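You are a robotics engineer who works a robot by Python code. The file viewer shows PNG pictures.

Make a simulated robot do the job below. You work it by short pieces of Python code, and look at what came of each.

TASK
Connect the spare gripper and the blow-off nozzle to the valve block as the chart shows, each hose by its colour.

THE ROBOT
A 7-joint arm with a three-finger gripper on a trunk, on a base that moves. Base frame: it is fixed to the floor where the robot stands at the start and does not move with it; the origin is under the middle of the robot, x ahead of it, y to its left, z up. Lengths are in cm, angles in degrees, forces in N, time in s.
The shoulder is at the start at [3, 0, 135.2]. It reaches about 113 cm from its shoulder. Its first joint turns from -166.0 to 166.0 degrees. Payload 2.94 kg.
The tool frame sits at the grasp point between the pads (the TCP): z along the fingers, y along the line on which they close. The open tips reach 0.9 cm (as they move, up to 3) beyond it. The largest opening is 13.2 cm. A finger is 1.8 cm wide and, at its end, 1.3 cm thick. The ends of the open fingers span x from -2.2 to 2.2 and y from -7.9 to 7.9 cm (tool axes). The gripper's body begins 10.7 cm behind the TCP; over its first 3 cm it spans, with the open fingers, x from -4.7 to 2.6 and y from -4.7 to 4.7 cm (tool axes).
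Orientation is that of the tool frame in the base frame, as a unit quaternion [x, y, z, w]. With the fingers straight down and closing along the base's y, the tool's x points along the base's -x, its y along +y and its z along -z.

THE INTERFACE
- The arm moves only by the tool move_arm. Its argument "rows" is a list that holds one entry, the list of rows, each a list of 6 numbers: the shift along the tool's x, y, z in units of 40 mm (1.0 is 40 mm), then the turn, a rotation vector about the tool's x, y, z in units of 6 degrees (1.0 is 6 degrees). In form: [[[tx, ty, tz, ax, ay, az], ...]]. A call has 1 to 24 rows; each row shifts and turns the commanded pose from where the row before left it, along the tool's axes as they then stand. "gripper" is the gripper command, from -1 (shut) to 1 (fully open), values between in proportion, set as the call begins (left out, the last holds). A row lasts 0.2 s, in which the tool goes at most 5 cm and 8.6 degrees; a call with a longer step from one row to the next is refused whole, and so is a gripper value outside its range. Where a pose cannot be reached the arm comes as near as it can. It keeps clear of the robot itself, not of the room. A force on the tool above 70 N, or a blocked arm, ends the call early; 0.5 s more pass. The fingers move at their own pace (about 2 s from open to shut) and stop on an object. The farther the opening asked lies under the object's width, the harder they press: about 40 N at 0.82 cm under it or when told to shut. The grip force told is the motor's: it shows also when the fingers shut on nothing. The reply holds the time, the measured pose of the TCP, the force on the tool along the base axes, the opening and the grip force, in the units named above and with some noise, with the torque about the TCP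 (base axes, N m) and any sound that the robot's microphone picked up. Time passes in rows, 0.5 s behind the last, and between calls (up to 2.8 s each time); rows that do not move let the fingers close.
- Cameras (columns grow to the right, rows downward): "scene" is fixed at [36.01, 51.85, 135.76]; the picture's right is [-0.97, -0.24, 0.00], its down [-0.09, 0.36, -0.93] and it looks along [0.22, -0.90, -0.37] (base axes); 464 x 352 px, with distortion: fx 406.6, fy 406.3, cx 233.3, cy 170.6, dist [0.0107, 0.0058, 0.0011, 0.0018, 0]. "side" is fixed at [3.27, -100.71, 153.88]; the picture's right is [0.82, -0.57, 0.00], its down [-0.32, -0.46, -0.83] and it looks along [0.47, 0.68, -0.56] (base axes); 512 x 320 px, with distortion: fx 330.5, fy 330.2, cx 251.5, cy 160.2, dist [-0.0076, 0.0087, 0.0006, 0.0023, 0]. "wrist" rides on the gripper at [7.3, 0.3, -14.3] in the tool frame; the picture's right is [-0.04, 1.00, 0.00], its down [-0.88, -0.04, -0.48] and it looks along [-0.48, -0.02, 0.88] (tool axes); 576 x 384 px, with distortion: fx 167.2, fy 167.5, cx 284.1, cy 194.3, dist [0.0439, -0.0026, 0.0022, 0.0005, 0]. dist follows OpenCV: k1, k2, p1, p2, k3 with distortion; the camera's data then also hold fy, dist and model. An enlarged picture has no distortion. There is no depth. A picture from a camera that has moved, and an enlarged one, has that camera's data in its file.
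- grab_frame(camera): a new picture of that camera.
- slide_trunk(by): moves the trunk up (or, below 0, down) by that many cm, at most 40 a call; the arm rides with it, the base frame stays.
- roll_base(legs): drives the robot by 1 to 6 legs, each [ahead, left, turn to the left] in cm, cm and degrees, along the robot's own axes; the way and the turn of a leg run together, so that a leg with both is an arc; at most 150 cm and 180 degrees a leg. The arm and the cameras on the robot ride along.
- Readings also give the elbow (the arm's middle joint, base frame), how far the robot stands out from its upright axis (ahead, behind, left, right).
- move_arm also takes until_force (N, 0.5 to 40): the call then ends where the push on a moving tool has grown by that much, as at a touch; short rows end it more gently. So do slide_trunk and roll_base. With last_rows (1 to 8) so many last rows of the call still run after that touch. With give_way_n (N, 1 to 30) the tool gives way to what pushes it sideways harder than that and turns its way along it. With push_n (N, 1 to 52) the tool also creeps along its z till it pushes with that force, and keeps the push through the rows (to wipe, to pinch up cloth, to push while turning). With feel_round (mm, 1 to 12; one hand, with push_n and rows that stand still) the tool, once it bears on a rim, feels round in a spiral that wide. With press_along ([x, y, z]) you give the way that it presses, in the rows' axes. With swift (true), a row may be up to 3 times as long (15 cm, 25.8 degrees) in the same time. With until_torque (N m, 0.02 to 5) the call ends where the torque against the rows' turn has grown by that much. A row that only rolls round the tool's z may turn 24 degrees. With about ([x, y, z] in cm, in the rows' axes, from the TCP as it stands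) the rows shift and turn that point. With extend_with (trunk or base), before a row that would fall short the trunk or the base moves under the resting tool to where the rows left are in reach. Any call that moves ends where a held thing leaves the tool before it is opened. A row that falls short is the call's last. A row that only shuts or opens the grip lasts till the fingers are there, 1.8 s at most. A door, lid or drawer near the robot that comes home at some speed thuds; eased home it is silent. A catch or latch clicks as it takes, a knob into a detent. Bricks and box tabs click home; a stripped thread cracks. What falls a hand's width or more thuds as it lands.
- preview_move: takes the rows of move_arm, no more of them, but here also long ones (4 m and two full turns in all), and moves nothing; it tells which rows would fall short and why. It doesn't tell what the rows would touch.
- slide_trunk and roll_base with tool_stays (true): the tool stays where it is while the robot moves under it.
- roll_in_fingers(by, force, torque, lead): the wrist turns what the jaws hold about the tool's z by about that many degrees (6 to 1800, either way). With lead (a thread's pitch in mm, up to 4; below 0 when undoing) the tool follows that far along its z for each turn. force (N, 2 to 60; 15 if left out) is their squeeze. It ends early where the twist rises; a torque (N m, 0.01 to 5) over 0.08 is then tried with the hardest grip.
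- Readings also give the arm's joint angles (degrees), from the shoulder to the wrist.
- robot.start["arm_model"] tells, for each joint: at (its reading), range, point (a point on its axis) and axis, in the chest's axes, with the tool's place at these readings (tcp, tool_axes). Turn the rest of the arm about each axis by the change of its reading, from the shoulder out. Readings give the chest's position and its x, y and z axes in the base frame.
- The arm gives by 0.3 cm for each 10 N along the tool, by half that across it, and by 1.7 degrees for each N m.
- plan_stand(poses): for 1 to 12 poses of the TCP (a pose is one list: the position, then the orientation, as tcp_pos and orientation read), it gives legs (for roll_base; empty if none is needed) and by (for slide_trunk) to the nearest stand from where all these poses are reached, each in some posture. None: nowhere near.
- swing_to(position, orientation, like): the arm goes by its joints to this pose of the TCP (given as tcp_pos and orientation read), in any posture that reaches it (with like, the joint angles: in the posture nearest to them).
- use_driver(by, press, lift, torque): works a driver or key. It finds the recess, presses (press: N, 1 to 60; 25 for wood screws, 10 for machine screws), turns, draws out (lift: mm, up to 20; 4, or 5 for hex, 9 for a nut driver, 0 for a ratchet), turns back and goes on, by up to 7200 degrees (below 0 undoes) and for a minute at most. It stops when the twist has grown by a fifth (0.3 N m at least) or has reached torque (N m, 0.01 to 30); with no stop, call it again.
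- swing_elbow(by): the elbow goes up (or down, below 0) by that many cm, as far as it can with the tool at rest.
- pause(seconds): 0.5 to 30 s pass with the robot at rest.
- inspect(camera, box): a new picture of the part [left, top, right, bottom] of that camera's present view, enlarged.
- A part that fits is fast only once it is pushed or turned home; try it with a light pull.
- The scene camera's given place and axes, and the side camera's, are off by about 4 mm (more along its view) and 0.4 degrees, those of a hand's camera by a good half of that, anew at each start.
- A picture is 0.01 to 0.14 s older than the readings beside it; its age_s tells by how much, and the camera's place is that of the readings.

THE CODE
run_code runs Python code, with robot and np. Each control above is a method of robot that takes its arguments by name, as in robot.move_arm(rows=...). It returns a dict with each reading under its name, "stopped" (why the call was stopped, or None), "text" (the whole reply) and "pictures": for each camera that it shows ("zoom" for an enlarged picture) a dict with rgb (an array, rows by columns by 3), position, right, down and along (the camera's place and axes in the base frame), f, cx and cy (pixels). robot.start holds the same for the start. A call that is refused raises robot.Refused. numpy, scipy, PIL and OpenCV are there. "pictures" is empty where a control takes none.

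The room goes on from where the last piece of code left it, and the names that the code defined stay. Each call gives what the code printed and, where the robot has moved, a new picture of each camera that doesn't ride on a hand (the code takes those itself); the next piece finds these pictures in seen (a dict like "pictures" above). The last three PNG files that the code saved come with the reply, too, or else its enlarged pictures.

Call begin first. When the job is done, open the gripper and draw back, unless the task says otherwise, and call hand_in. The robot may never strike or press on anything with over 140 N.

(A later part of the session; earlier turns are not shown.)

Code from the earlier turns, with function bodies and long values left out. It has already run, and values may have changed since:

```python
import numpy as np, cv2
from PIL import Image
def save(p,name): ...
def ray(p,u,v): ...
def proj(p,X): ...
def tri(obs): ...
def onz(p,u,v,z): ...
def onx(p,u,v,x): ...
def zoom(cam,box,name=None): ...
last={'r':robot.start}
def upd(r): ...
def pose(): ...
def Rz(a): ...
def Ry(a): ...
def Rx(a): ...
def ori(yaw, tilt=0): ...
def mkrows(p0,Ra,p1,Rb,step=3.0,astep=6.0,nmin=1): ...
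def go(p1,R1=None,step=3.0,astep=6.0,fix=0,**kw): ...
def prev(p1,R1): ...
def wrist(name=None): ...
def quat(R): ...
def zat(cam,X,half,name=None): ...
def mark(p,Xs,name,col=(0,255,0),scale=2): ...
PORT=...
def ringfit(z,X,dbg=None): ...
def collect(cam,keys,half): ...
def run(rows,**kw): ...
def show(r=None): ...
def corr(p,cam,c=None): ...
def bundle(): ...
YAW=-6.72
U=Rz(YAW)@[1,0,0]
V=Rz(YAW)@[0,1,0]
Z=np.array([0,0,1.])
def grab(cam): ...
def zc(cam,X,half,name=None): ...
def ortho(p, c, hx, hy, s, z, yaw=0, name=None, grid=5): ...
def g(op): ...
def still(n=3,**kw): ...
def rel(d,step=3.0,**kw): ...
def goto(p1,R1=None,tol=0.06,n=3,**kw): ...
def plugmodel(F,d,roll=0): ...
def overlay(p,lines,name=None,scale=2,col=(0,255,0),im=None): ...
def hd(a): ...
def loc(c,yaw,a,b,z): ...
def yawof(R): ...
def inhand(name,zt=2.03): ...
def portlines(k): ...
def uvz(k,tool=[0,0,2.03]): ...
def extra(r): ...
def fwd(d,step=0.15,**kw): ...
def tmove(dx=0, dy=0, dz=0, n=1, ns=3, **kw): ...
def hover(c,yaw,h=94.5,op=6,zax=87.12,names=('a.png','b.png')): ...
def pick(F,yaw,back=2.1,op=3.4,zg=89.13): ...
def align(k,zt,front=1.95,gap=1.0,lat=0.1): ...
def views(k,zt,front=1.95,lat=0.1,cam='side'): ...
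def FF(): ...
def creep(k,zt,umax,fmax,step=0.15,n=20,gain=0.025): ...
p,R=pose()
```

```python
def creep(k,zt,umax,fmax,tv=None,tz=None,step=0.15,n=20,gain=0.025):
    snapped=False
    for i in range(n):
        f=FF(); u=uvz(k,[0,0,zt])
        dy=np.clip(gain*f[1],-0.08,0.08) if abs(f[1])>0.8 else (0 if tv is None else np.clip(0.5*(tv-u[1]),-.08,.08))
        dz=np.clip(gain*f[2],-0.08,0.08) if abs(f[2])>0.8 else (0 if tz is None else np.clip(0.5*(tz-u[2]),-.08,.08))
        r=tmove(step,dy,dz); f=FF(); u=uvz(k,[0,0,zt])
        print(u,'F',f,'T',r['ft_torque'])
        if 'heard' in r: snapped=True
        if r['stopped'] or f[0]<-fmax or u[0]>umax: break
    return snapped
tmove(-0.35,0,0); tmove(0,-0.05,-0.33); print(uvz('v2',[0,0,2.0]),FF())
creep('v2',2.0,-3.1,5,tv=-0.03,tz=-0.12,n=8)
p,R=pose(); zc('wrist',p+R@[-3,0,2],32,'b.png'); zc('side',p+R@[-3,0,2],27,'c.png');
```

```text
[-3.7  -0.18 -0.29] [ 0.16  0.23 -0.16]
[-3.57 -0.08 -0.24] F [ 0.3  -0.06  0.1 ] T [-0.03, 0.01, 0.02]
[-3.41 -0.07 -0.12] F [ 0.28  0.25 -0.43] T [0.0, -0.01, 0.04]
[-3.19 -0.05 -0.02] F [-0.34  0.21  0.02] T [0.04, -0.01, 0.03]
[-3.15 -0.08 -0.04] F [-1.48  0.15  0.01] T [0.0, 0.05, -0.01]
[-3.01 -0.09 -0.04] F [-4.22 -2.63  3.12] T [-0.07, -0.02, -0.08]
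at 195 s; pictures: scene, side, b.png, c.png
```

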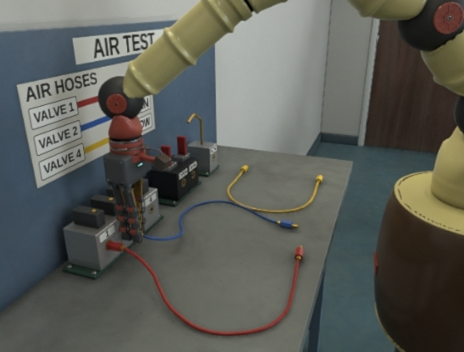

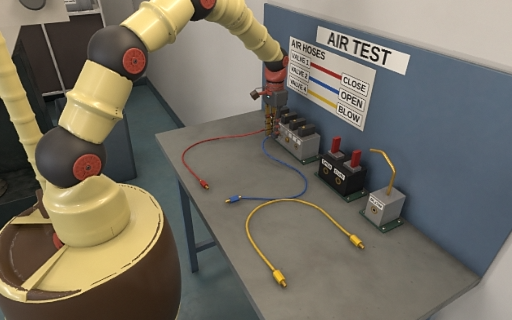

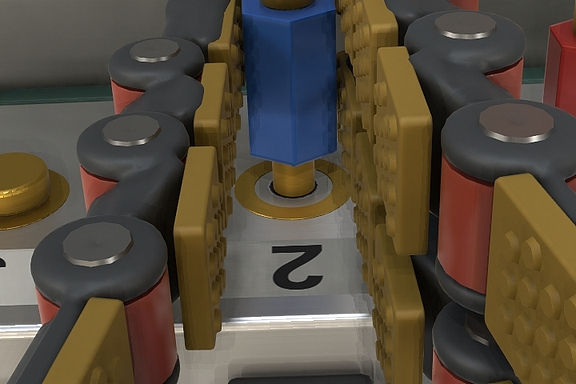

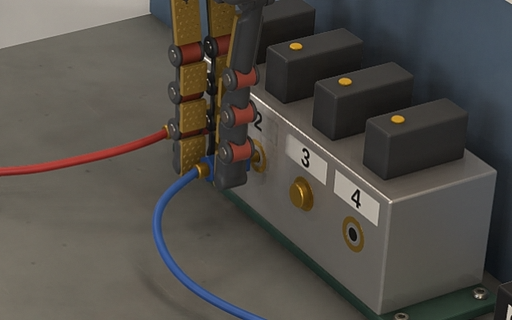

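```python
creep('v2',2.0,-2.42,15,n=12,gain=0.018)
p,R=pose(); zc('wrist',p+R@[-3,0,2],32,'b.png');
```

```text
[-2.98 -0.12 -0.03] F [-5.04 -0.32  1.77] T [-0.01, 0.08, 0.02]
[-2.72 -0.1  -0.14] F [-2.92 -1.15  2.38] T [-0.06, -0.01, -0.01]
[-2.67 -0.11 -0.13] F [-4.29  0.48  1.25] T [0.0, 0.05, 0.03]
[-2.58  0.01 -0.13] F [-7.89  0.11  1.83] T [-0.01, 0.11, 0.02]
[-2.48 -0.07 -0.  ] F [-10.11   2.07   1.48] T [0.04, 0.16, 0.07]
[-2.43 -0.07  0.01] F [-11.78   1.75   0.95] T [0.07, 0.17, 0.07]
[-2.35 -0.05  0.02] F [-12.63   1.49   1.46] T [0.06, 0.11, 0.07]
at 202 s; pictures: scene, side, b.png
```

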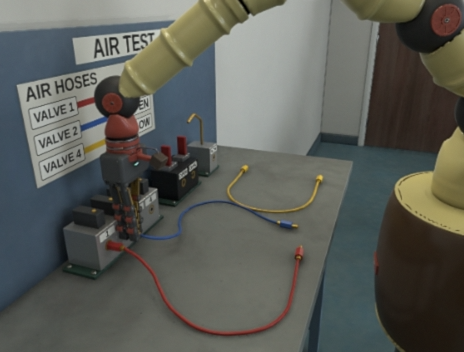

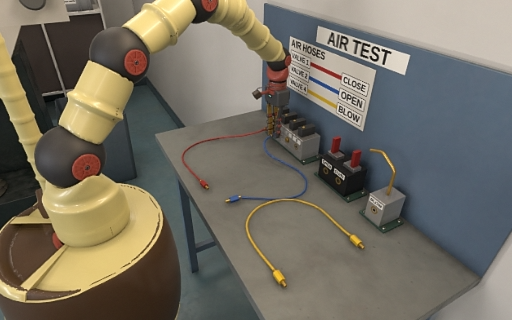

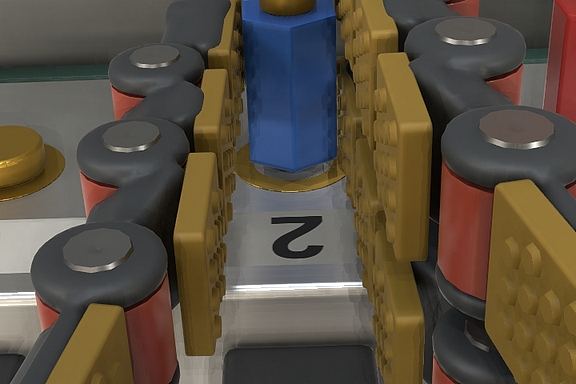

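```python
def regrip(k,back=2.95):
    tmove(-0.5,0,0)
    still(1,gripper=g(2.8)); still(2)
    goto(PORT[k]-U*back+Z*1.95-V*0.05,ori(YAW,2),n=2); print('regrip',uvz(k,[0,0,1.95]),FF())
    inhand('a.png',1.95)
    still(1,gripper=g(0.6)); still(3); print('gripped',uvz(k,[0,0,1.95]),FF(),last['r']['opening'])
def pulltest(k):
    f=FF(); tmove(max(-0.8,0.033*f[0]),0,0,n=2); print('relaxed',uvz(k,[0,0,1.95]),FF())
    for i in range(8):
        tmove(-0.15,0,0); f=FF(); print('pull',uvz(k,[0,0,1.95]),f)
        if f[0]>8: break
    inhand('b.png',1.95)
    tmove(0.3,0,0); print(FF())
def release():
    still(1,gripper=g(3.2)); still(2)
    tmove(-0.6,0,0,ns=0); tmove(0,0,4,n=3,ns=0); tmove(-6,0,6,n=4); show()
regrip('v2')
s=creep('v2',1.95,-2.35,18,n=10,gain=0.012); print('snap',s)
if s: pulltest('v2')
```

```text
regrip [-2.88 -0.25 -0.13] [-0.04 -0.37  0.52]
gripped [-2.82 -0.16 -0.01] [0.84 4.09 0.21] 1.79
[-2.82 -0.16 -0.  ] F [-1.06  4.15  0.3 ] T [0.08, 0.06, 0.16]
[-2.82 -0.14  0.02] F [-5.4   3.08  0.02] T [0.07, 0.14, 0.12]
[-2.81 -0.12  0.02] F [-8.21  1.78 -0.04] T [0.06, 0.17, 0.09]
   EXTRA {'heard': 'snap'}
[-2.74 -0.13  0.03] F [-9.87  0.01  0.19] T [0.02, 0.14, 0.01]
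[-2.64  0.08 -0.05] F [-10.84  -0.4    0.49] T [0.02, 0.17, 0.0]
[-2.63  0.07 -0.04] F [-14.83   0.83   1.36] T [0.07, 0.22, 0.1]
[-2.63  0.08 -0.05] F [-19.14   0.4    2.96] T [0.06, 0.24, 0.12]
snap True
relaxed [-2.62  0.08 -0.08] [-5.33  2.79  0.13]
pull [-2.63  0.08 -0.1 ] [ 1.01  2.18 -0.38]
pull [-2.55  0.01 -0.07] [4.26 0.78 0.14]
pull [-2.57  0.02 -0.08] [ 9.21  0.55 -0.07]
[ 4.16 -0.65  0.06]
at 220 s; pictures: scene, side, a.png, b.png
```

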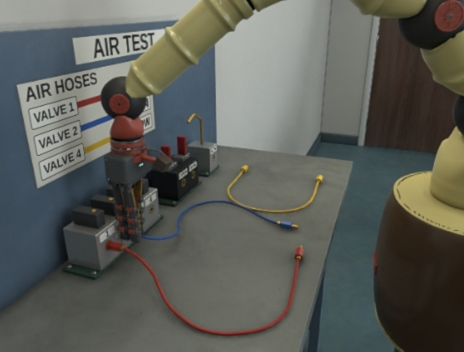

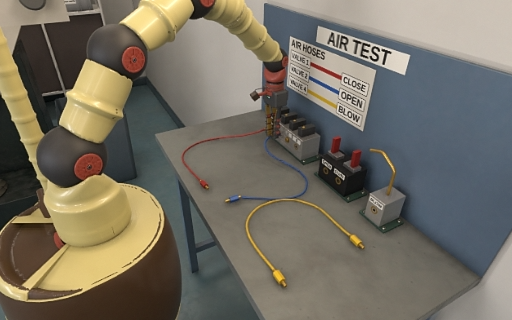

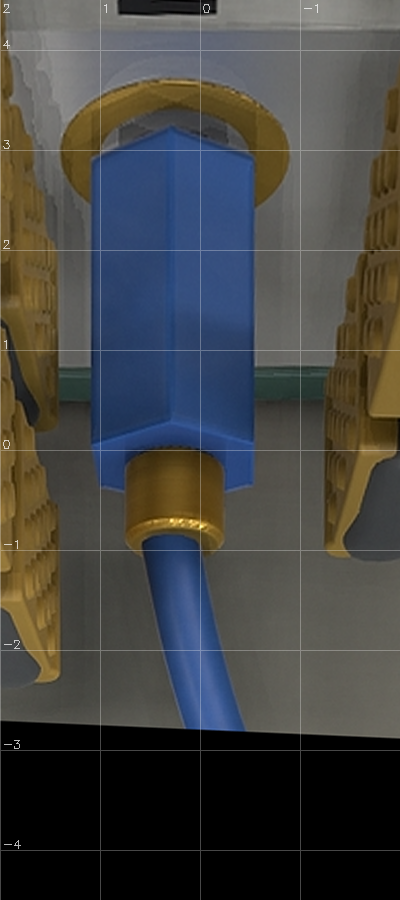

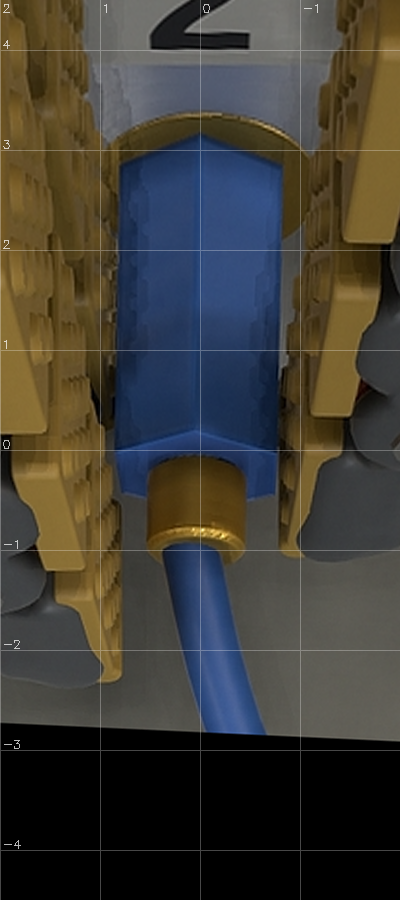

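```python
release()
ortho(grab('scene'),[55,-35],30,40,11,86.8,0,'a.png');
zc('side',PORT['v2'],27,'c.png');
```

```text
t 224.7 p [ 66.51 -14.92 103.17] yaw -6.9 z [0.028, -0.004, -1.0] F [-0.23, 0.01, 0.28] T [-0.01, -0.01, 0.0] op 3.22 gf 0.1 J [-18, 25, 16, 85, -1, 52, 26] stop None
at 225 s; pictures: scene, side, a.png, c.png
```

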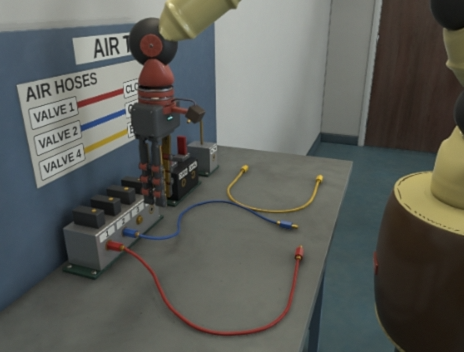

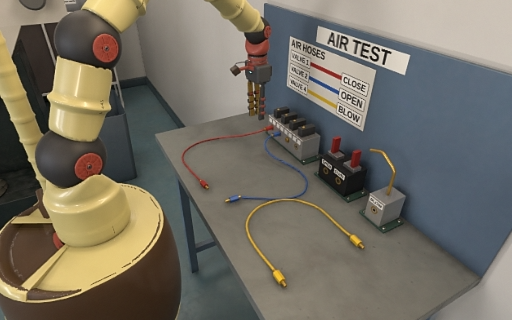

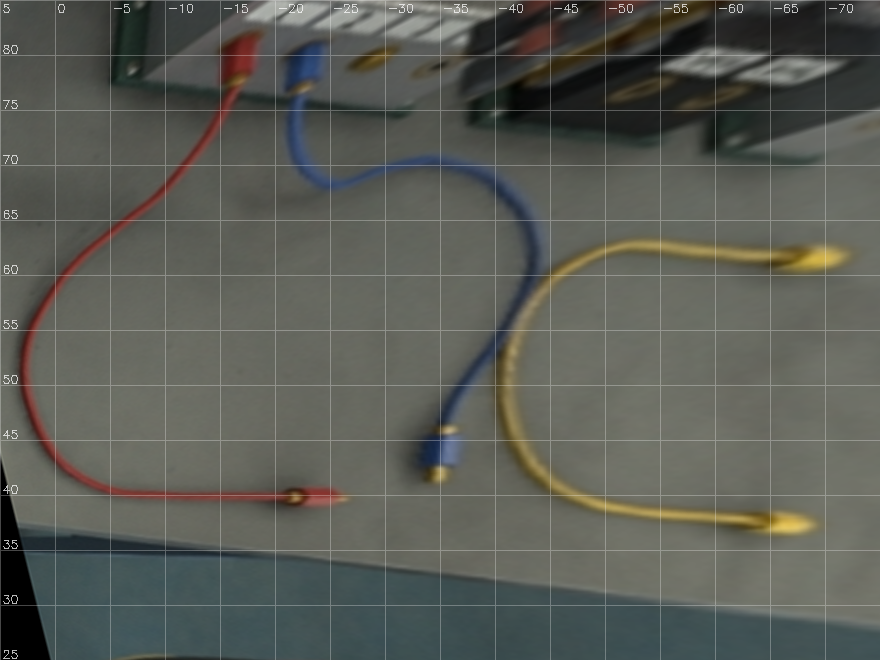

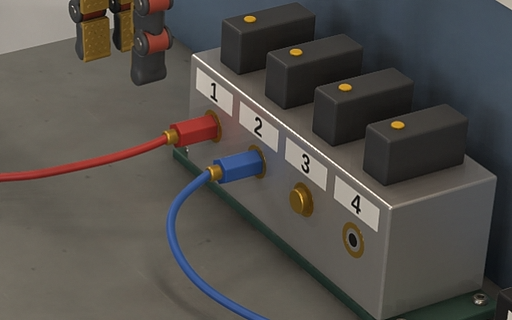

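```python
go([50,-30,104],ori(-50),astep=8)
r=upd(robot.roll_base(legs=[[2.5,29,0]],tool_stays=True)); show(); print(r['robot x, y, heading'],r['stopped'])
go([47,-34,102],ori(-130),astep=8); go([45.7,-35,100],ori(-195),astep=8); show()
zr=hover([43.7,-34.4],-195)
print(last['r']["joints allow a turn about the tool's z of"])
```

```text
t 233.7 p [ 50.19 -29.75 104.09] yaw -49.8 z [0.004, 0.0, -1.0] F [-0.6, -0.4, -0.3] T [-0.04, -0.04, -0.02] op 3.22 gf 0.1 J [30, 6, 23, 107, 0, 44, 20] stop None
[4.28, -6.17, 0.7] None
t 239.2 p [ 45.75 -34.9   99.96] yaw 164.7 z [-0.003, -0.004, -1.0] F [-0.9, -0.6, 0.5] T [-0.01, -0.02, 0.04] op 3.22 gf 0.0 J [38, 6, 26, 108, 0, 39, 159] stop None
t 241.6 p [ 45.76 -34.71  94.35] yaw 165.3 z [0.002, -0.0, -1.0] F [0.2, -0.21, -0.09] T [-0.03, -0.01, 0.01] op 6.06 gf 0.1 J [38, 10, 30, 107, 0, 33, 158] stop None
[10.0, -330.0]
at 242 s; pictures: scene, side, b.png, a.png
```

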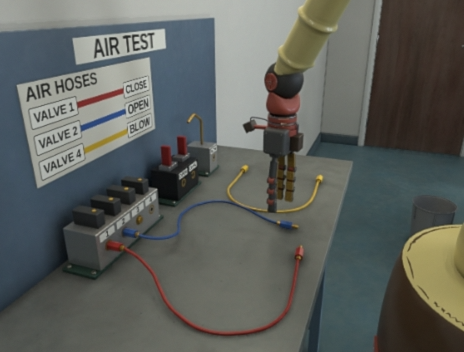

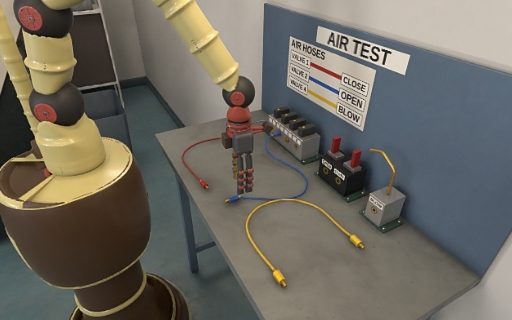

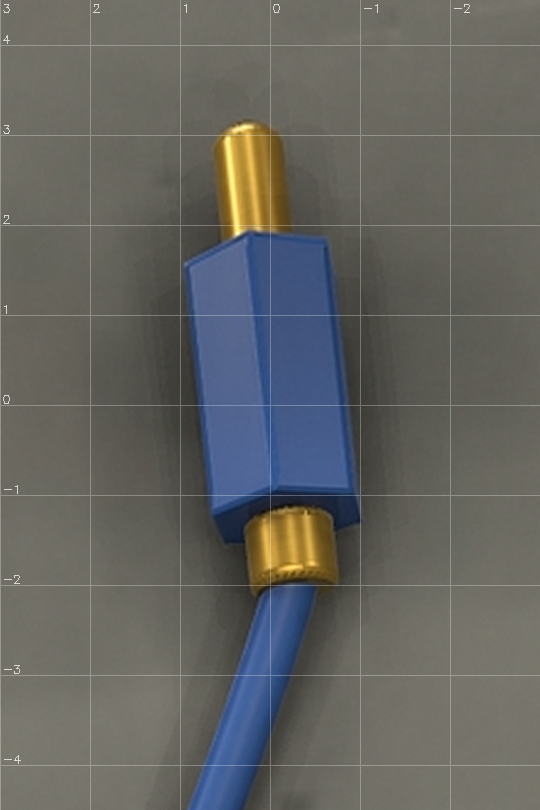

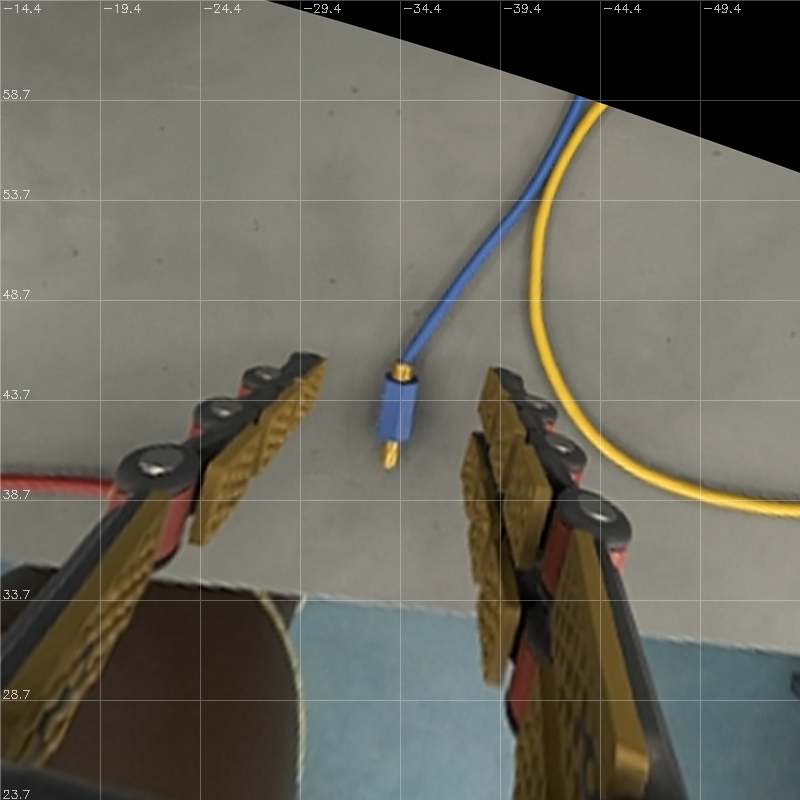

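```python
F=loc([43.7,-34.4],-195,1.52,0.11,87.12)
pick(F,-188.9);
```

```text
t 247.9 p [ 44.34 -34.45  89.1 ] yaw 170.9 z [-0.002, -0.002, -1.0] F [0.3, 0.33, 0.11] T [0.0, -0.04, 0.03] op 3.46 gf 0.1 J [38, 14, 33, 107, 0, 26, 152] stop None
at 248 s; pictures: scene, side, b.png
```

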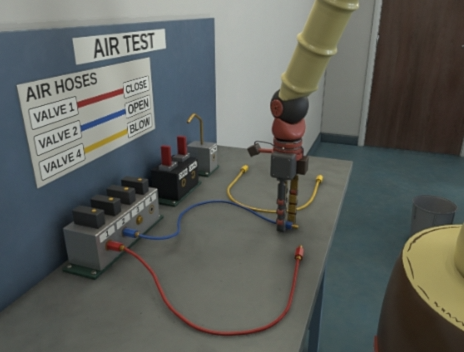

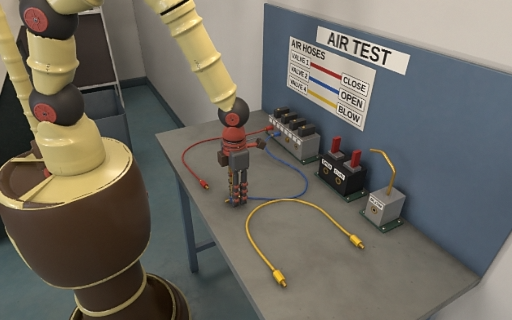

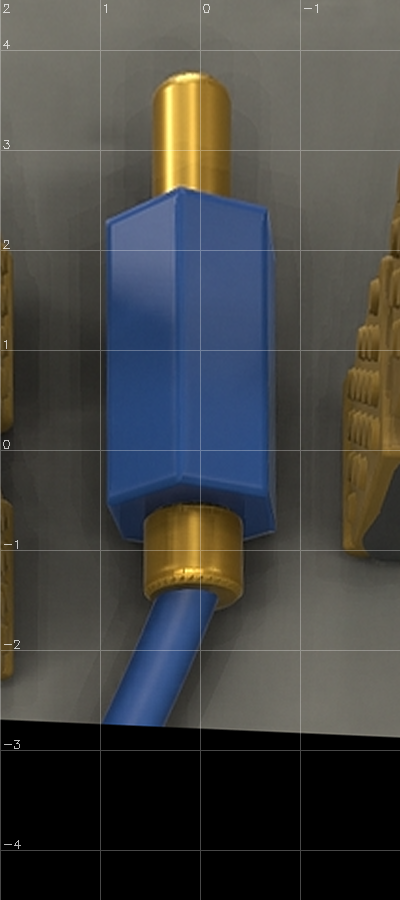

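```python
still(1,gripper=g(0.6)); still(2); show()
p,R=pose()
go(p+[0,0,4],step=1.5)
go([41,-34,104],ori(-150),step=2,astep=6)
go([40,-36,106],ori(-90),step=2,astep=6); show()
s1=grab('side'); save(s1,'b.png')
go([45,-39,104],ori(-30),step=2,astep=6); show()
ortho(grab('scene'),[55,-35],30,40,11,86.8,0,'a.png');
```

```text
t 249.6 p [ 44.31 -34.49  89.13] yaw 170.9 z [0.0, -0.0, -1.0] F [0.64, 0.44, 1.54] T [-0.01, 0.02, -0.02] op 1.82 gf 39.8 J [39, 14, 33, 107, 0, 26, 151] stop None
t 255.2 p [ 39.94 -35.99 106.05] yaw -90.1 z [0.004, 0.01, -1.0] F [0.1, -1.3, -0.4] T [-0.01, 0.01, 0.03] op 1.86 gf 40.1 J [44, -2, 24, 112, 1, 46, 46] stop None
t 257.7 p [ 44.82 -39.03 103.93] yaw -29.7 z [-0.001, -0.004, -1.0] F [0.2, -0.5, 0.1] T [0.01, 0.0, 0.01] op 1.86 gf 39.3 J [42, 6, 25, 104, 0, 45, -12] stop None
at 258 s; pictures: scene, side, b.png, a.png
```

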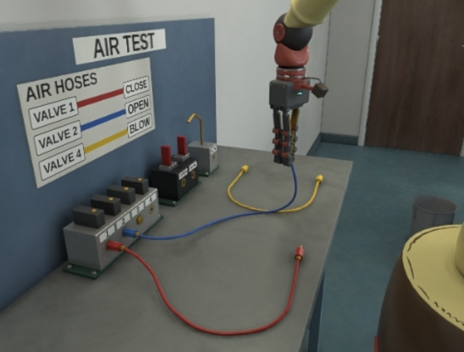

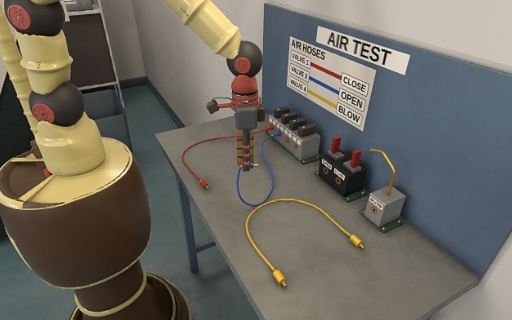

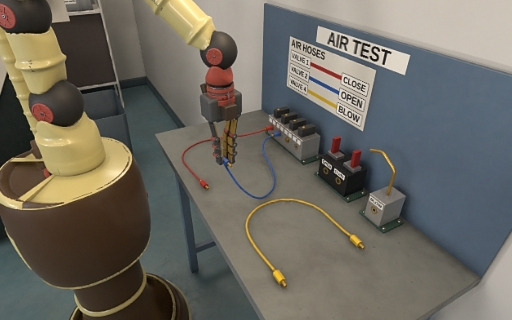

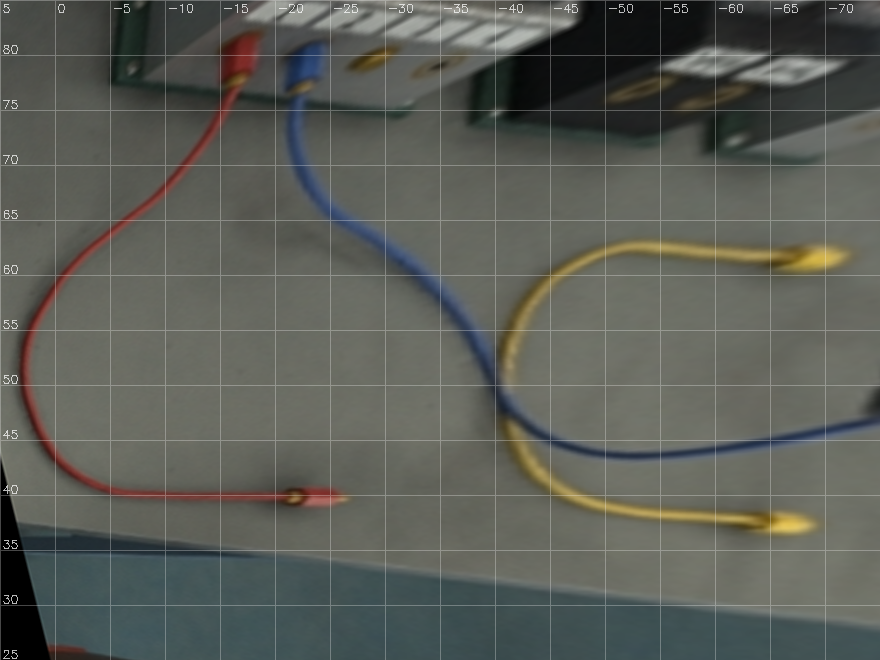

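```python
go([55,-40,99],ori(YAW),step=2,astep=6)
go(PORT['open']-U*8+Z*3,ori(YAW),step=1.5,astep=4)
align('open',2.0,front=2.05,lat=0.12); views('open',2.0,front=2.05,lat=0.12,cam='scene')
```

```text
t 266.3 p [ 68.56 -43.    93.37] yaw -6.9 z [0.0, 0.0, -1.0] F [-0.27, 0.21, 0.12] T [0.01, -0.02, -0.03] op 1.86 gf 40.2 J [32, 40, 18, 69, 0, 52, -24] stop None
[-4.52  0.    0.15]
at 266 s; pictures: scene, side, a.png, b.png, c.png
```

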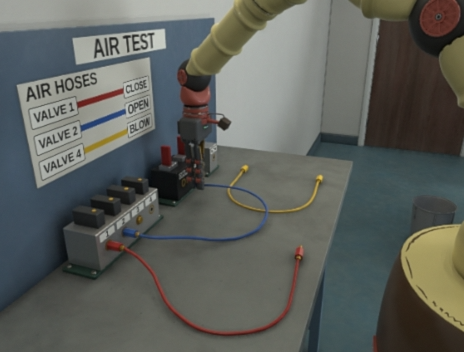

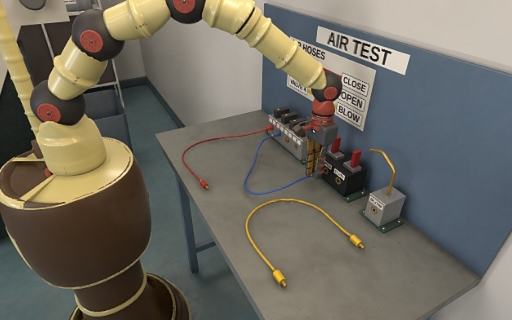

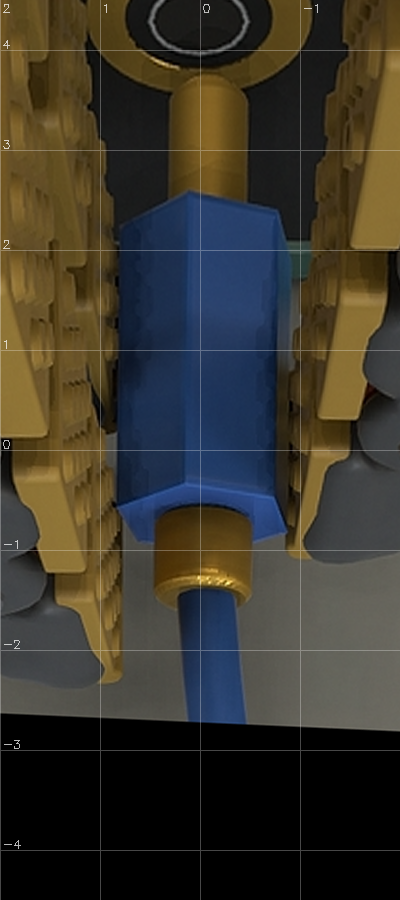

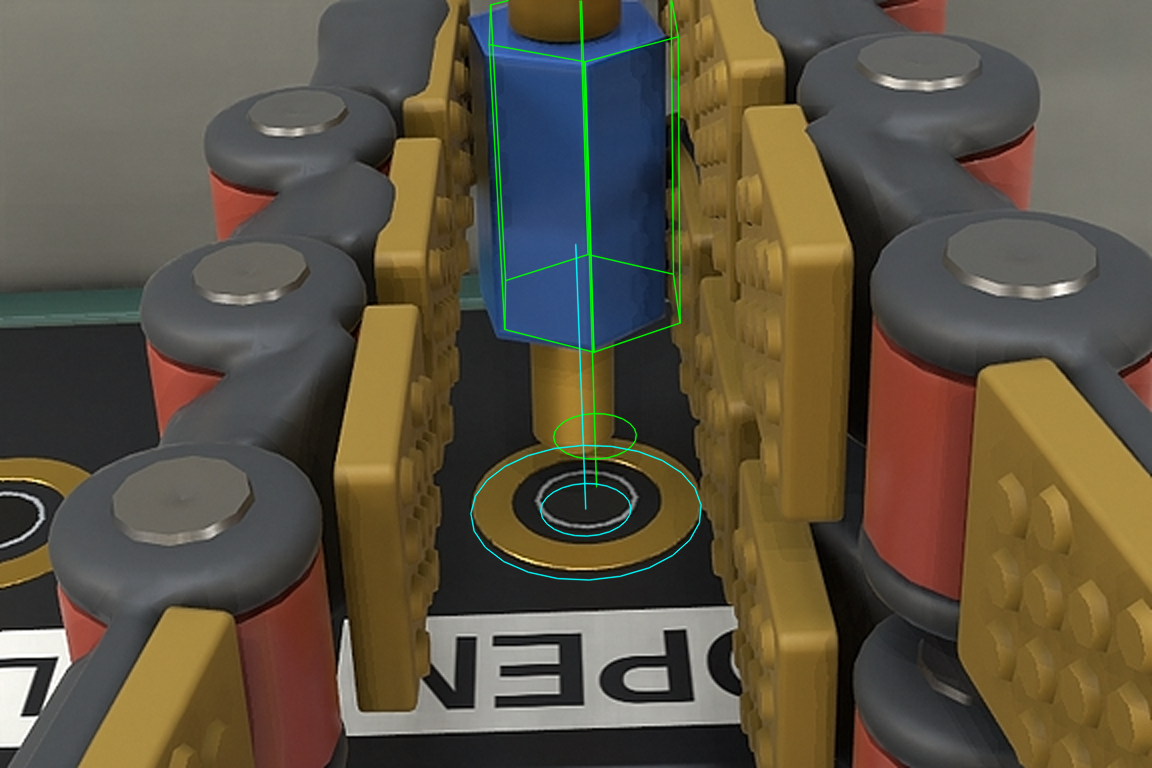

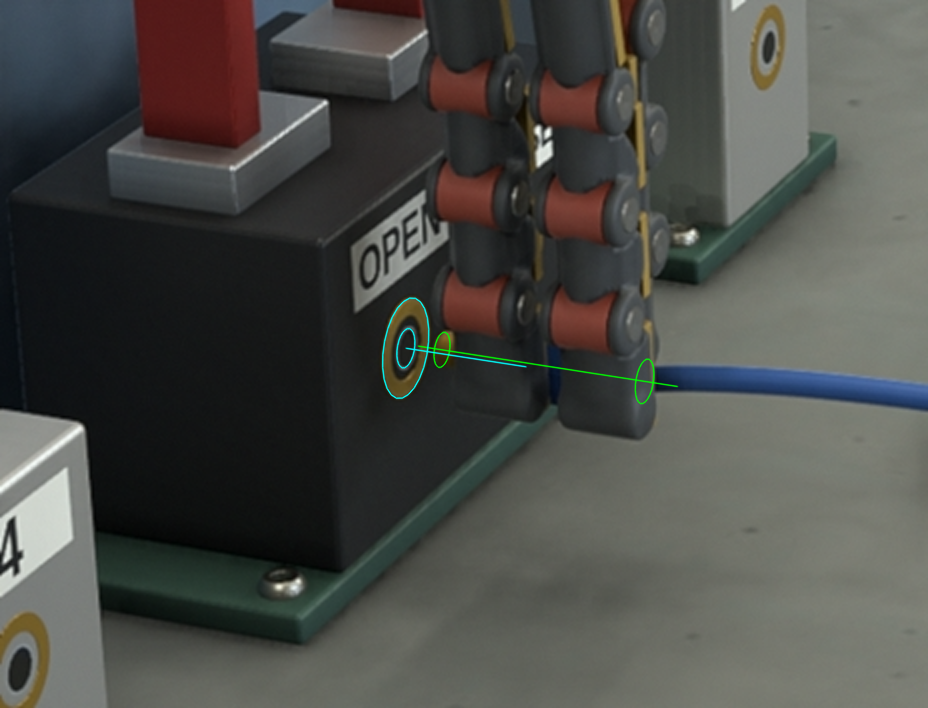

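```python
tmove(0.45,0.05,-0.2); print(uvz('open',[0,0,2.0]))
creep('open',2.0,-3.1,5,tv=0.07,tz=-0.08,n=10)
p,R=pose(); zc('wrist',p+R@[-3,0,2],32,'b.png'); zc('scene',p+R@[-3,0,-2],40,'c.png');
```

```text
[-4.08 -0.19 -0.07]
[-4.01  0.12 -0.19] F [-0.09  0.09 -0.25] T [-0.01, -0.01, 0.0]
[-3.69  0.03 -0.25] F [-0.02 -0.47 -0.07] T [0.01, 0.01, -0.01]
[-3.64  0.01 -0.11] F [-0.86 -0.38  0.05] T [0.01, 0.06, 0.01]
[-3.45  0.06  0.04] F [-3.26 -1.19  0.12] T [-0.01, 0.04, -0.06]
[-3.34  0.03 -0.05] F [-2.17 -1.73  1.63] T [-0.03, -0.06, -0.08]
[-3.22 -0.07  0.04] F [-3.95 -1.23  2.15] T [0.0, 0.04, -0.04]
[-3.19 -0.04 -0.03] F [-4.89 -0.91  0.94] T [-0.07, 0.09, -0.05]
[-2.9  -0.01  0.06] F [-2.9  -1.96  0.16] T [-0.05, 0.07, -0.09]
at 274 s; pictures: scene, side, b.png, c.png
```

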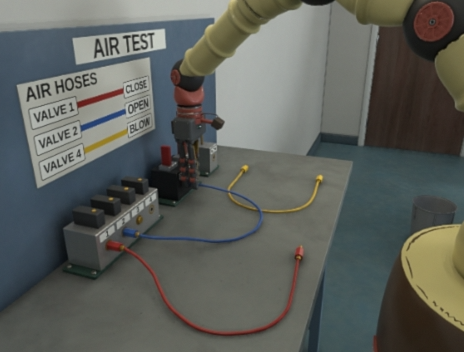

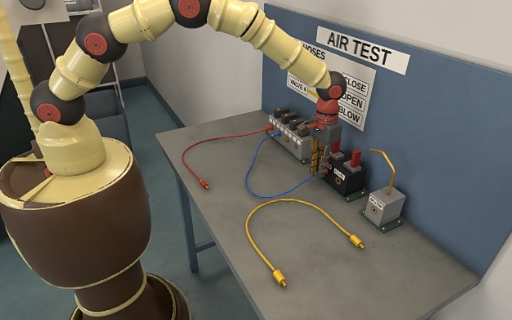

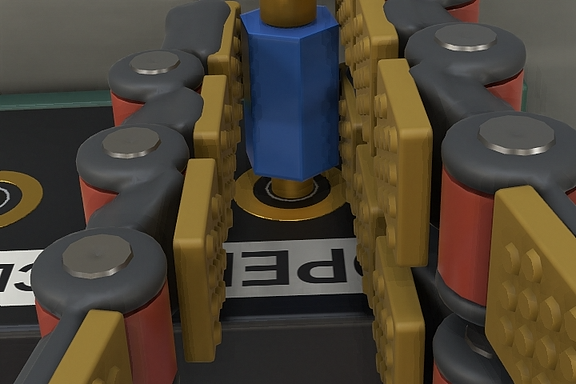

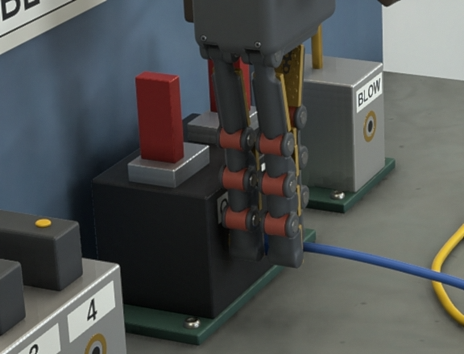

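```python
s=creep('open',2.0,-2.42,14,n=12,gain=0.018)
regrip('open',2.9)
s=creep('open',1.95,-2.35,18,n=10,gain=0.012) or s; print('snap',s)
if s: pulltest('open')
```

```text
[-2.85 -0.01  0.07] F [-4.42 -1.5   1.19] T [-0.07, 0.07, -0.05]
[-2.65 -0.08  0.04] F [-6.28  0.7   3.45] T [0.07, 0.04, 0.07]
[-2.64  0.03 -0.12] F [-9.17  0.6   1.83] T [0.01, 0.14, 0.01]
[-2.72 -0.04  0.02] F [-11.66   1.59   2.31] T [0.04, 0.15, 0.04]
[-2.68 -0.03  0.02] F [-13.31  -0.01   2.48] T [0.01, 0.23, -0.02]
   EXTRA {'heard': 'snap'}
[-2.38  0.02  0.13] F [-12.03   1.48   1.11] T [0.07, 0.11, 0.13]
regrip [-2.73  0.06  0.07] [ 0.19  0.02 -0.52]
gripped [-2.74  0.01  0.05] [ 0.26 -0.76 -0.09] 1.82
[-2.74  0.01  0.06] F [-2.55 -0.48 -0.08] T [-0.01, 0.1, -0.01]
[-2.73  0.02  0.07] F [-8.72  0.22  1.26] T [0.03, 0.14, -0.01]
[-2.65 -0.06  0.04] F [-9.77 -0.44  1.77] T [0.05, 0.11, 0.0]
[-2.65 -0.05  0.05] F [-13.22  -1.79   1.04] T [0.0, 0.18, -0.01]
[-2.64 -0.05  0.03] F [-19.01  -1.25   2.49] T [0.03, 0.31, 0.02]
snap True
relaxed [-2.64 -0.05 -0.  ] [-6.28 -0.86  0.63]
pull [-2.58 -0.06 -0.11] [ 2.04 -1.09 -0.13]
pull [-2.59 -0.06 -0.13] [ 7.99  0.48 -0.28]
pull [-2.78  0.01 -0.05] [10.03 -0.21  0.36]
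[ 5.62 -1.19  0.05]
at 296 s; pictures: scene, side, a.png, b.png
```

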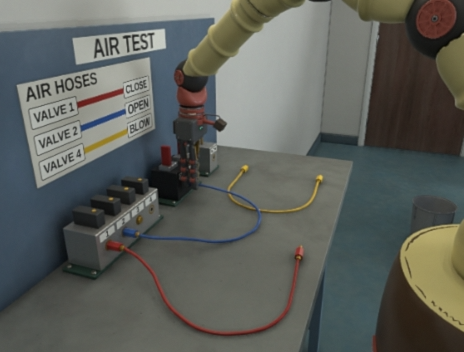

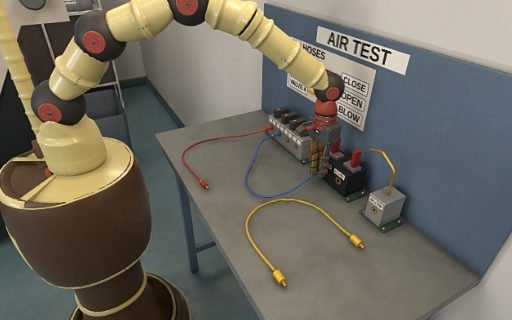

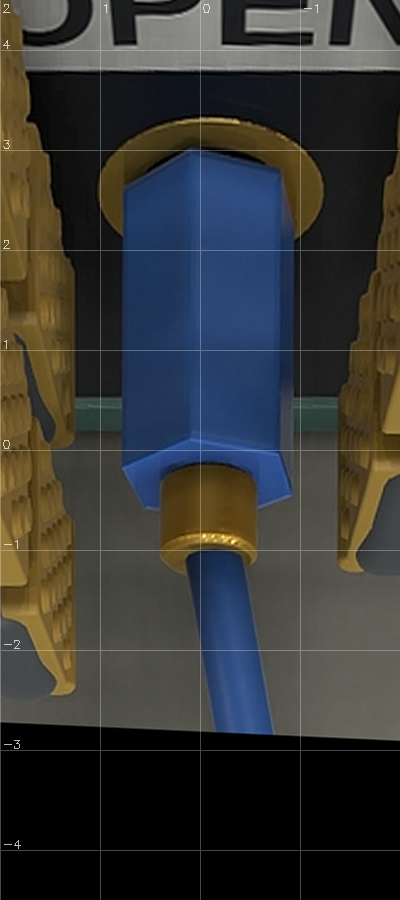

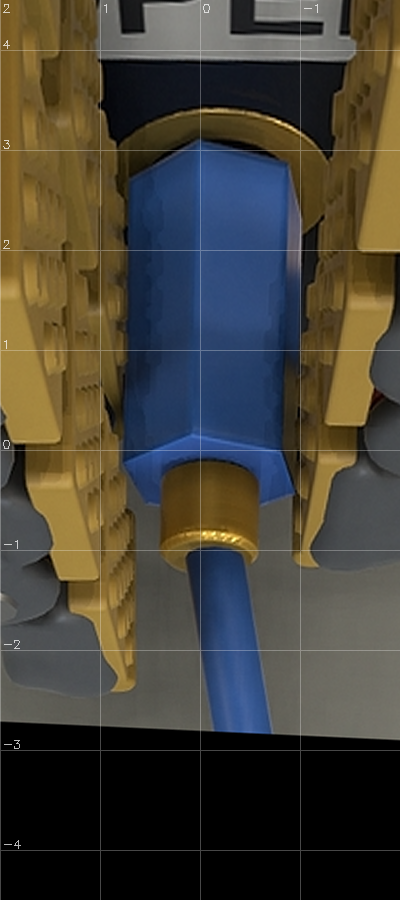

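```python
tmove(-0.3,0,0); print(uvz('open',[0,0,1.95]),FF())
for i in range(4):
    tmove(-0.12,0,0); f=FF(); print('pull',uvz('open',[0,0,1.95]),f)
    if f[0]>14: break
inhand('a.png',1.95)
tmove(0.7,0,0,n=2); print(FF())
s=creep('open',1.95,-2.35,15,n=10,gain=0.012)
inhand('b.png',1.95);
```

```text
[-2.79  0.02 -0.06] [ 8.59 -1.71 -0.03]
pull [-2.86  0.06 -0.02] [ 9.85 -1.22 -0.23]
pull [-2.86 -0.   -0.02] [ 9.68 -0.45 -0.12]
pull [-3.34 -0.11  0.11] [ 2.79 -1.17 -0.13]
pull [-3.36 -0.08  0.1 ] [ 3.51 -3.38 -0.27]
[-5.6  -3.48  0.36]
[-3.15 -0.01 -0.08] F [-9.55 -3.01  1.29] T [-0.07, 0.16, -0.11]
[-3.09  0.16 -0.1 ] F [-12.6   -2.22   3.54] T [0.01, 0.13, -0.08]
[-2.78  0.01  0.09] F [-12.64  -2.99   2.13] T [-0.04, 0.17, -0.09]
[-2.76 -0.07 -0.05] F [-9.81 -1.46  0.31] T [0.01, 0.2, -0.02]
[-2.59 -0.1   0.07] F [-10.89  -1.13   0.41] T [0.01, 0.21, -0.02]
[-2.6  -0.1   0.08] F [-14.07  -1.46   1.28] T [-0.02, 0.2, 0.0]
[-2.59 -0.1   0.07] F [-18.39  -0.25   2.81] T [0.04, 0.31, 0.05]
at 308 s; pictures: scene, side, a.png, b.png
```

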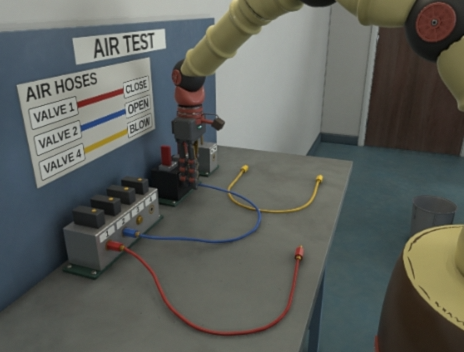

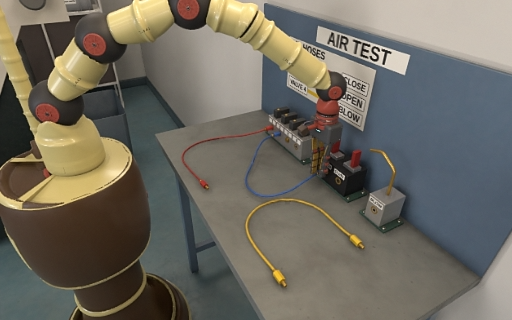

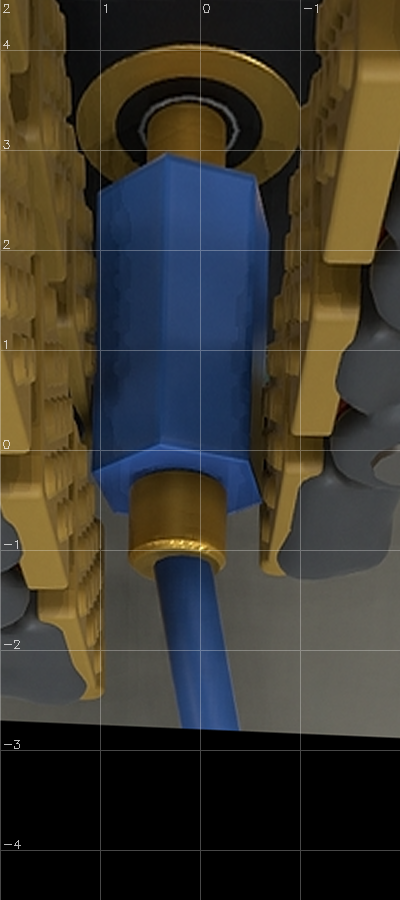

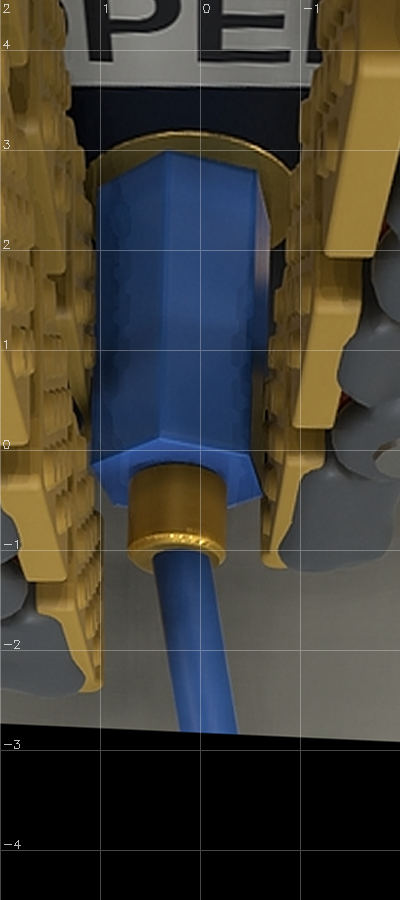

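```python
for i in range(12):
    f=FF()
    tmove(-0.3,np.clip(0.018*f[1],-.06,.06),np.clip(0.018*f[2],-.06,.06),ns=3); u=uvz('open',[0,0,1.95]); print(u,FF())
    if u[0]<-4.25: break
inhand('a.png',1.95)
p,R=pose(); zc('scene',p+R@[-3,0,2],29,'c.png');
```

```text
[-2.58 -0.11  0.05] [-12.17   1.61   1.65]
[-2.58 -0.11  0.05] [-5.34  0.31 -1.3 ]
[-2.59 -0.11  0.03] [ 2.72  0.57 -3.85]
[-2.53  0.03  0.06] [9.42 0.59 0.05]
[-2.95  0.12  0.12] [9.73 2.94 0.35]
   EXTRA {'heard': 'pop'}
[-3.78  0.01  0.02] [-0.15  2.54 -0.2 ]
[-3.9   0.01  0.09] [0.79 1.76 0.32]
[-4.05 -0.    0.08] [ 0.1   0.05 -0.39]
[-4.35  0.01  0.04] [-0.17 -0.18 -0.54]
at 316 s; pictures: scene, side, a.png, c.png
```

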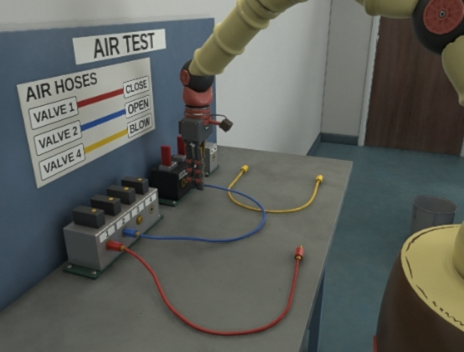

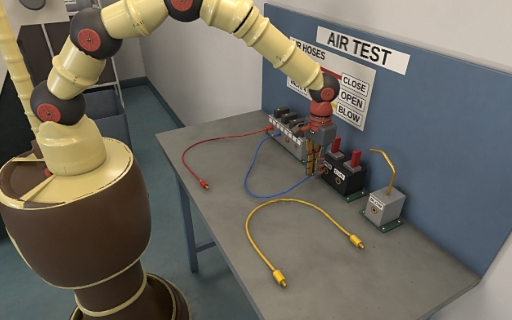

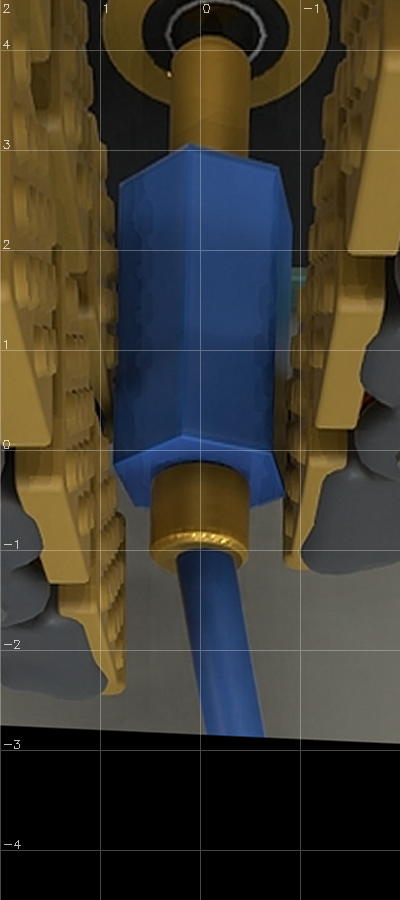

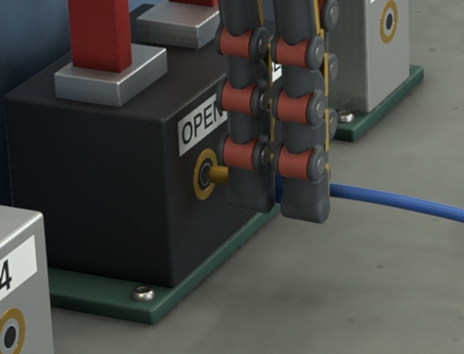

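```python
s=creep('open',1.95,-2.35,18,tv=0.0,tz=0.02,n=24,gain=0.016); print('snap',s)
def pulltest(k):
    f=FF(); tmove(max(-0.6,0.028*f[0]),0,0,n=2); print('relaxed',uvz(k,[0,0,1.95]),FF())
    for i in range(10):
        tmove(-0.08,0,0); f=FF(); print('pull',uvz(k,[0,0,1.95]),f)
        if f[0]>4: break
    inhand('b.png',1.95)
    tmove(0.2,0,0); print(FF())
if s: pulltest('open')
```

```text
[-4.41  0.02  0.08] F [-0.14  0.06  0.49] T [-0.01, 0.0, 0.0]
[-4.21 -0.06  0.01] F [ 0.07 -0.27  0.1 ] T [-0.01, 0.02, 0.0]
[-4.08 -0.09  0.05] F [-0.07  0.16 -0.4 ] T [-0.01, 0.03, 0.0]
[-3.92 -0.12  0.12] F [-1.56 -0.82 -0.05] T [-0.07, 0.06, -0.04]
[-3.71 -0.01  0.11] F [-1.05 -0.97  0.41] T [-0.03, -0.04, -0.06]
[-3.63  0.01  0.07] F [-2.75 -1.4   1.13] T [-0.07, 0.03, -0.05]
[-3.68 -0.05  0.06] F [-4.51 -1.76  0.09] T [-0.05, 0.08, -0.08]
[-3.36  0.09  0.09] F [-3.57 -2.61 -0.31] T [-0.02, 0.08, -0.06]
[-3.38  0.03  0.04] F [-3.69 -0.38  1.98] T [-0.04, 0.02, 0.01]
[-3.27 -0.03 -0.02] F [-6.29 -0.25  1.85] T [-0.02, 0.07, -0.04]
[-3.1   0.04  0.03] F [-9.66 -1.01  1.86] T [-0.02, 0.11, -0.04]
[-3.05  0.03  0.03] F [-11.05  -1.29   2.28] T [-0.02, 0.14, -0.05]
[-3.06  0.02  0.01] F [-12.9    0.28   3.07] T [0.03, 0.17, 0.05]
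[-2.77 -0.07  0.12] F [-12.48   1.95   1.82] T [0.06, 0.13, 0.09]
[-2.74 -0.07  0.11] F [-10.56   1.12   1.26] T [0.05, 0.12, 0.05]
   EXTRA {'heard': 'snap'}
[-2.69 -0.01 -0.03] F [-11.18  -0.07   0.04] T [0.02, 0.17, 0.01]
[-2.67 -0.   -0.02] F [-14.09  -1.47  -0.27] T [0.01, 0.22, 0.0]
[-2.65 -0.01 -0.03] F [-18.44  -0.58   1.94] T [0.03, 0.25, 0.08]
snap True
relaxed [-2.64 -0.01 -0.05] [-6.02 -0.56 -3.21]
pull [-2.65 -0.01 -0.06] [-2.07  0.83 -5.41]
pull [-2.65 -0.02 -0.05] [-1.01  2.73 -6.8 ]
pull [-2.66 -0.01 -0.05] [ 0.14  1.47 -5.85]
pull [-2.65 -0.02 -0.05] [ 2.29  2.5  -6.19]
pull [-2.66 -0.01 -0.05] [ 4.01  0.36 -7.08]
[ 0.99  1.07 -6.64]
at 339 s; pictures: scene, side, b.png
```

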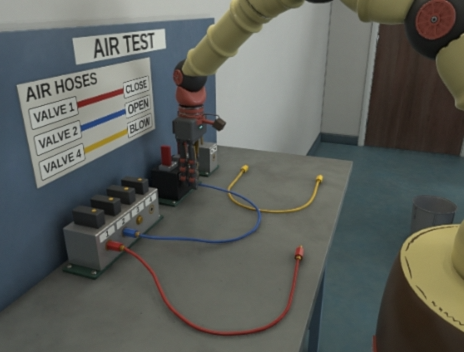

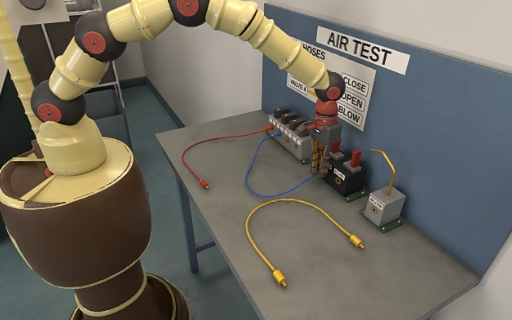

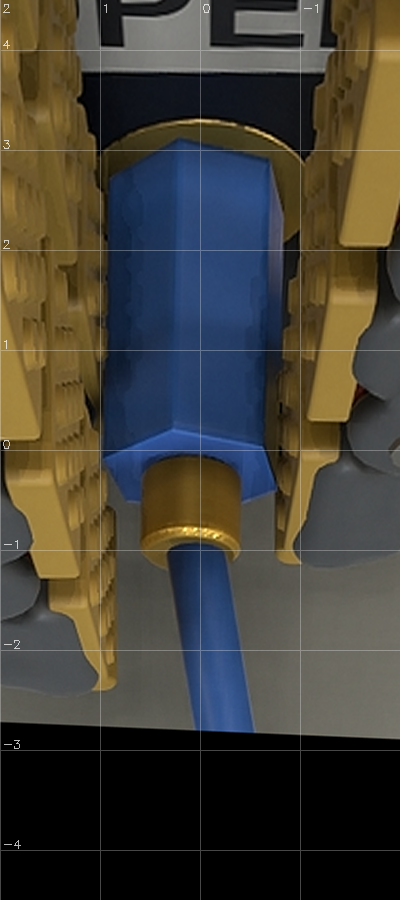

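```python
tmove(0,0,-0.15); print(FF())
release()
go(PORT['v2']-U*9+Z*10,ori(YAW))
def gapview(k,name):
    z=zc('wrist',PORT[k]-U*1.0,32)
    return ortho(z,PORT[k],3.5,1.6,110,PORT[k][2],YAW,name,grid=0)
ims=[]
for k in('v2','v1'):
    goto(PORT[k]-U*3.2+Z*5.2,ori(YAW),n=1); ims.append(gapview(k,None))
Image.fromarray(np.hstack(ims)).save('a.png'); show()
```

```text
[ 0.3   1.01 -5.67]
t 344.6 p [ 63.63 -42.7  103.14] yaw -6.5 z [0.032, -0.002, -0.999] F [-0.21, 0.05, 0.34] T [-0.03, 0.0, 0.03] op 3.24 gf 0.1 J [34, 27, 19, 78, 1, 54, -28] stop None
t 353.2 p [ 73.75 -10.28  96.46] yaw -6.5 z [0.0, 0.0, -1.0] F [-0.09, 0.59, 0.22] T [0.02, 0.02, -0.01] op 3.24 gf 0.0 J [4, 30, 22, 77, 0, 50, 3] stop None
at 353 s; pictures: scene, side, a.png
```

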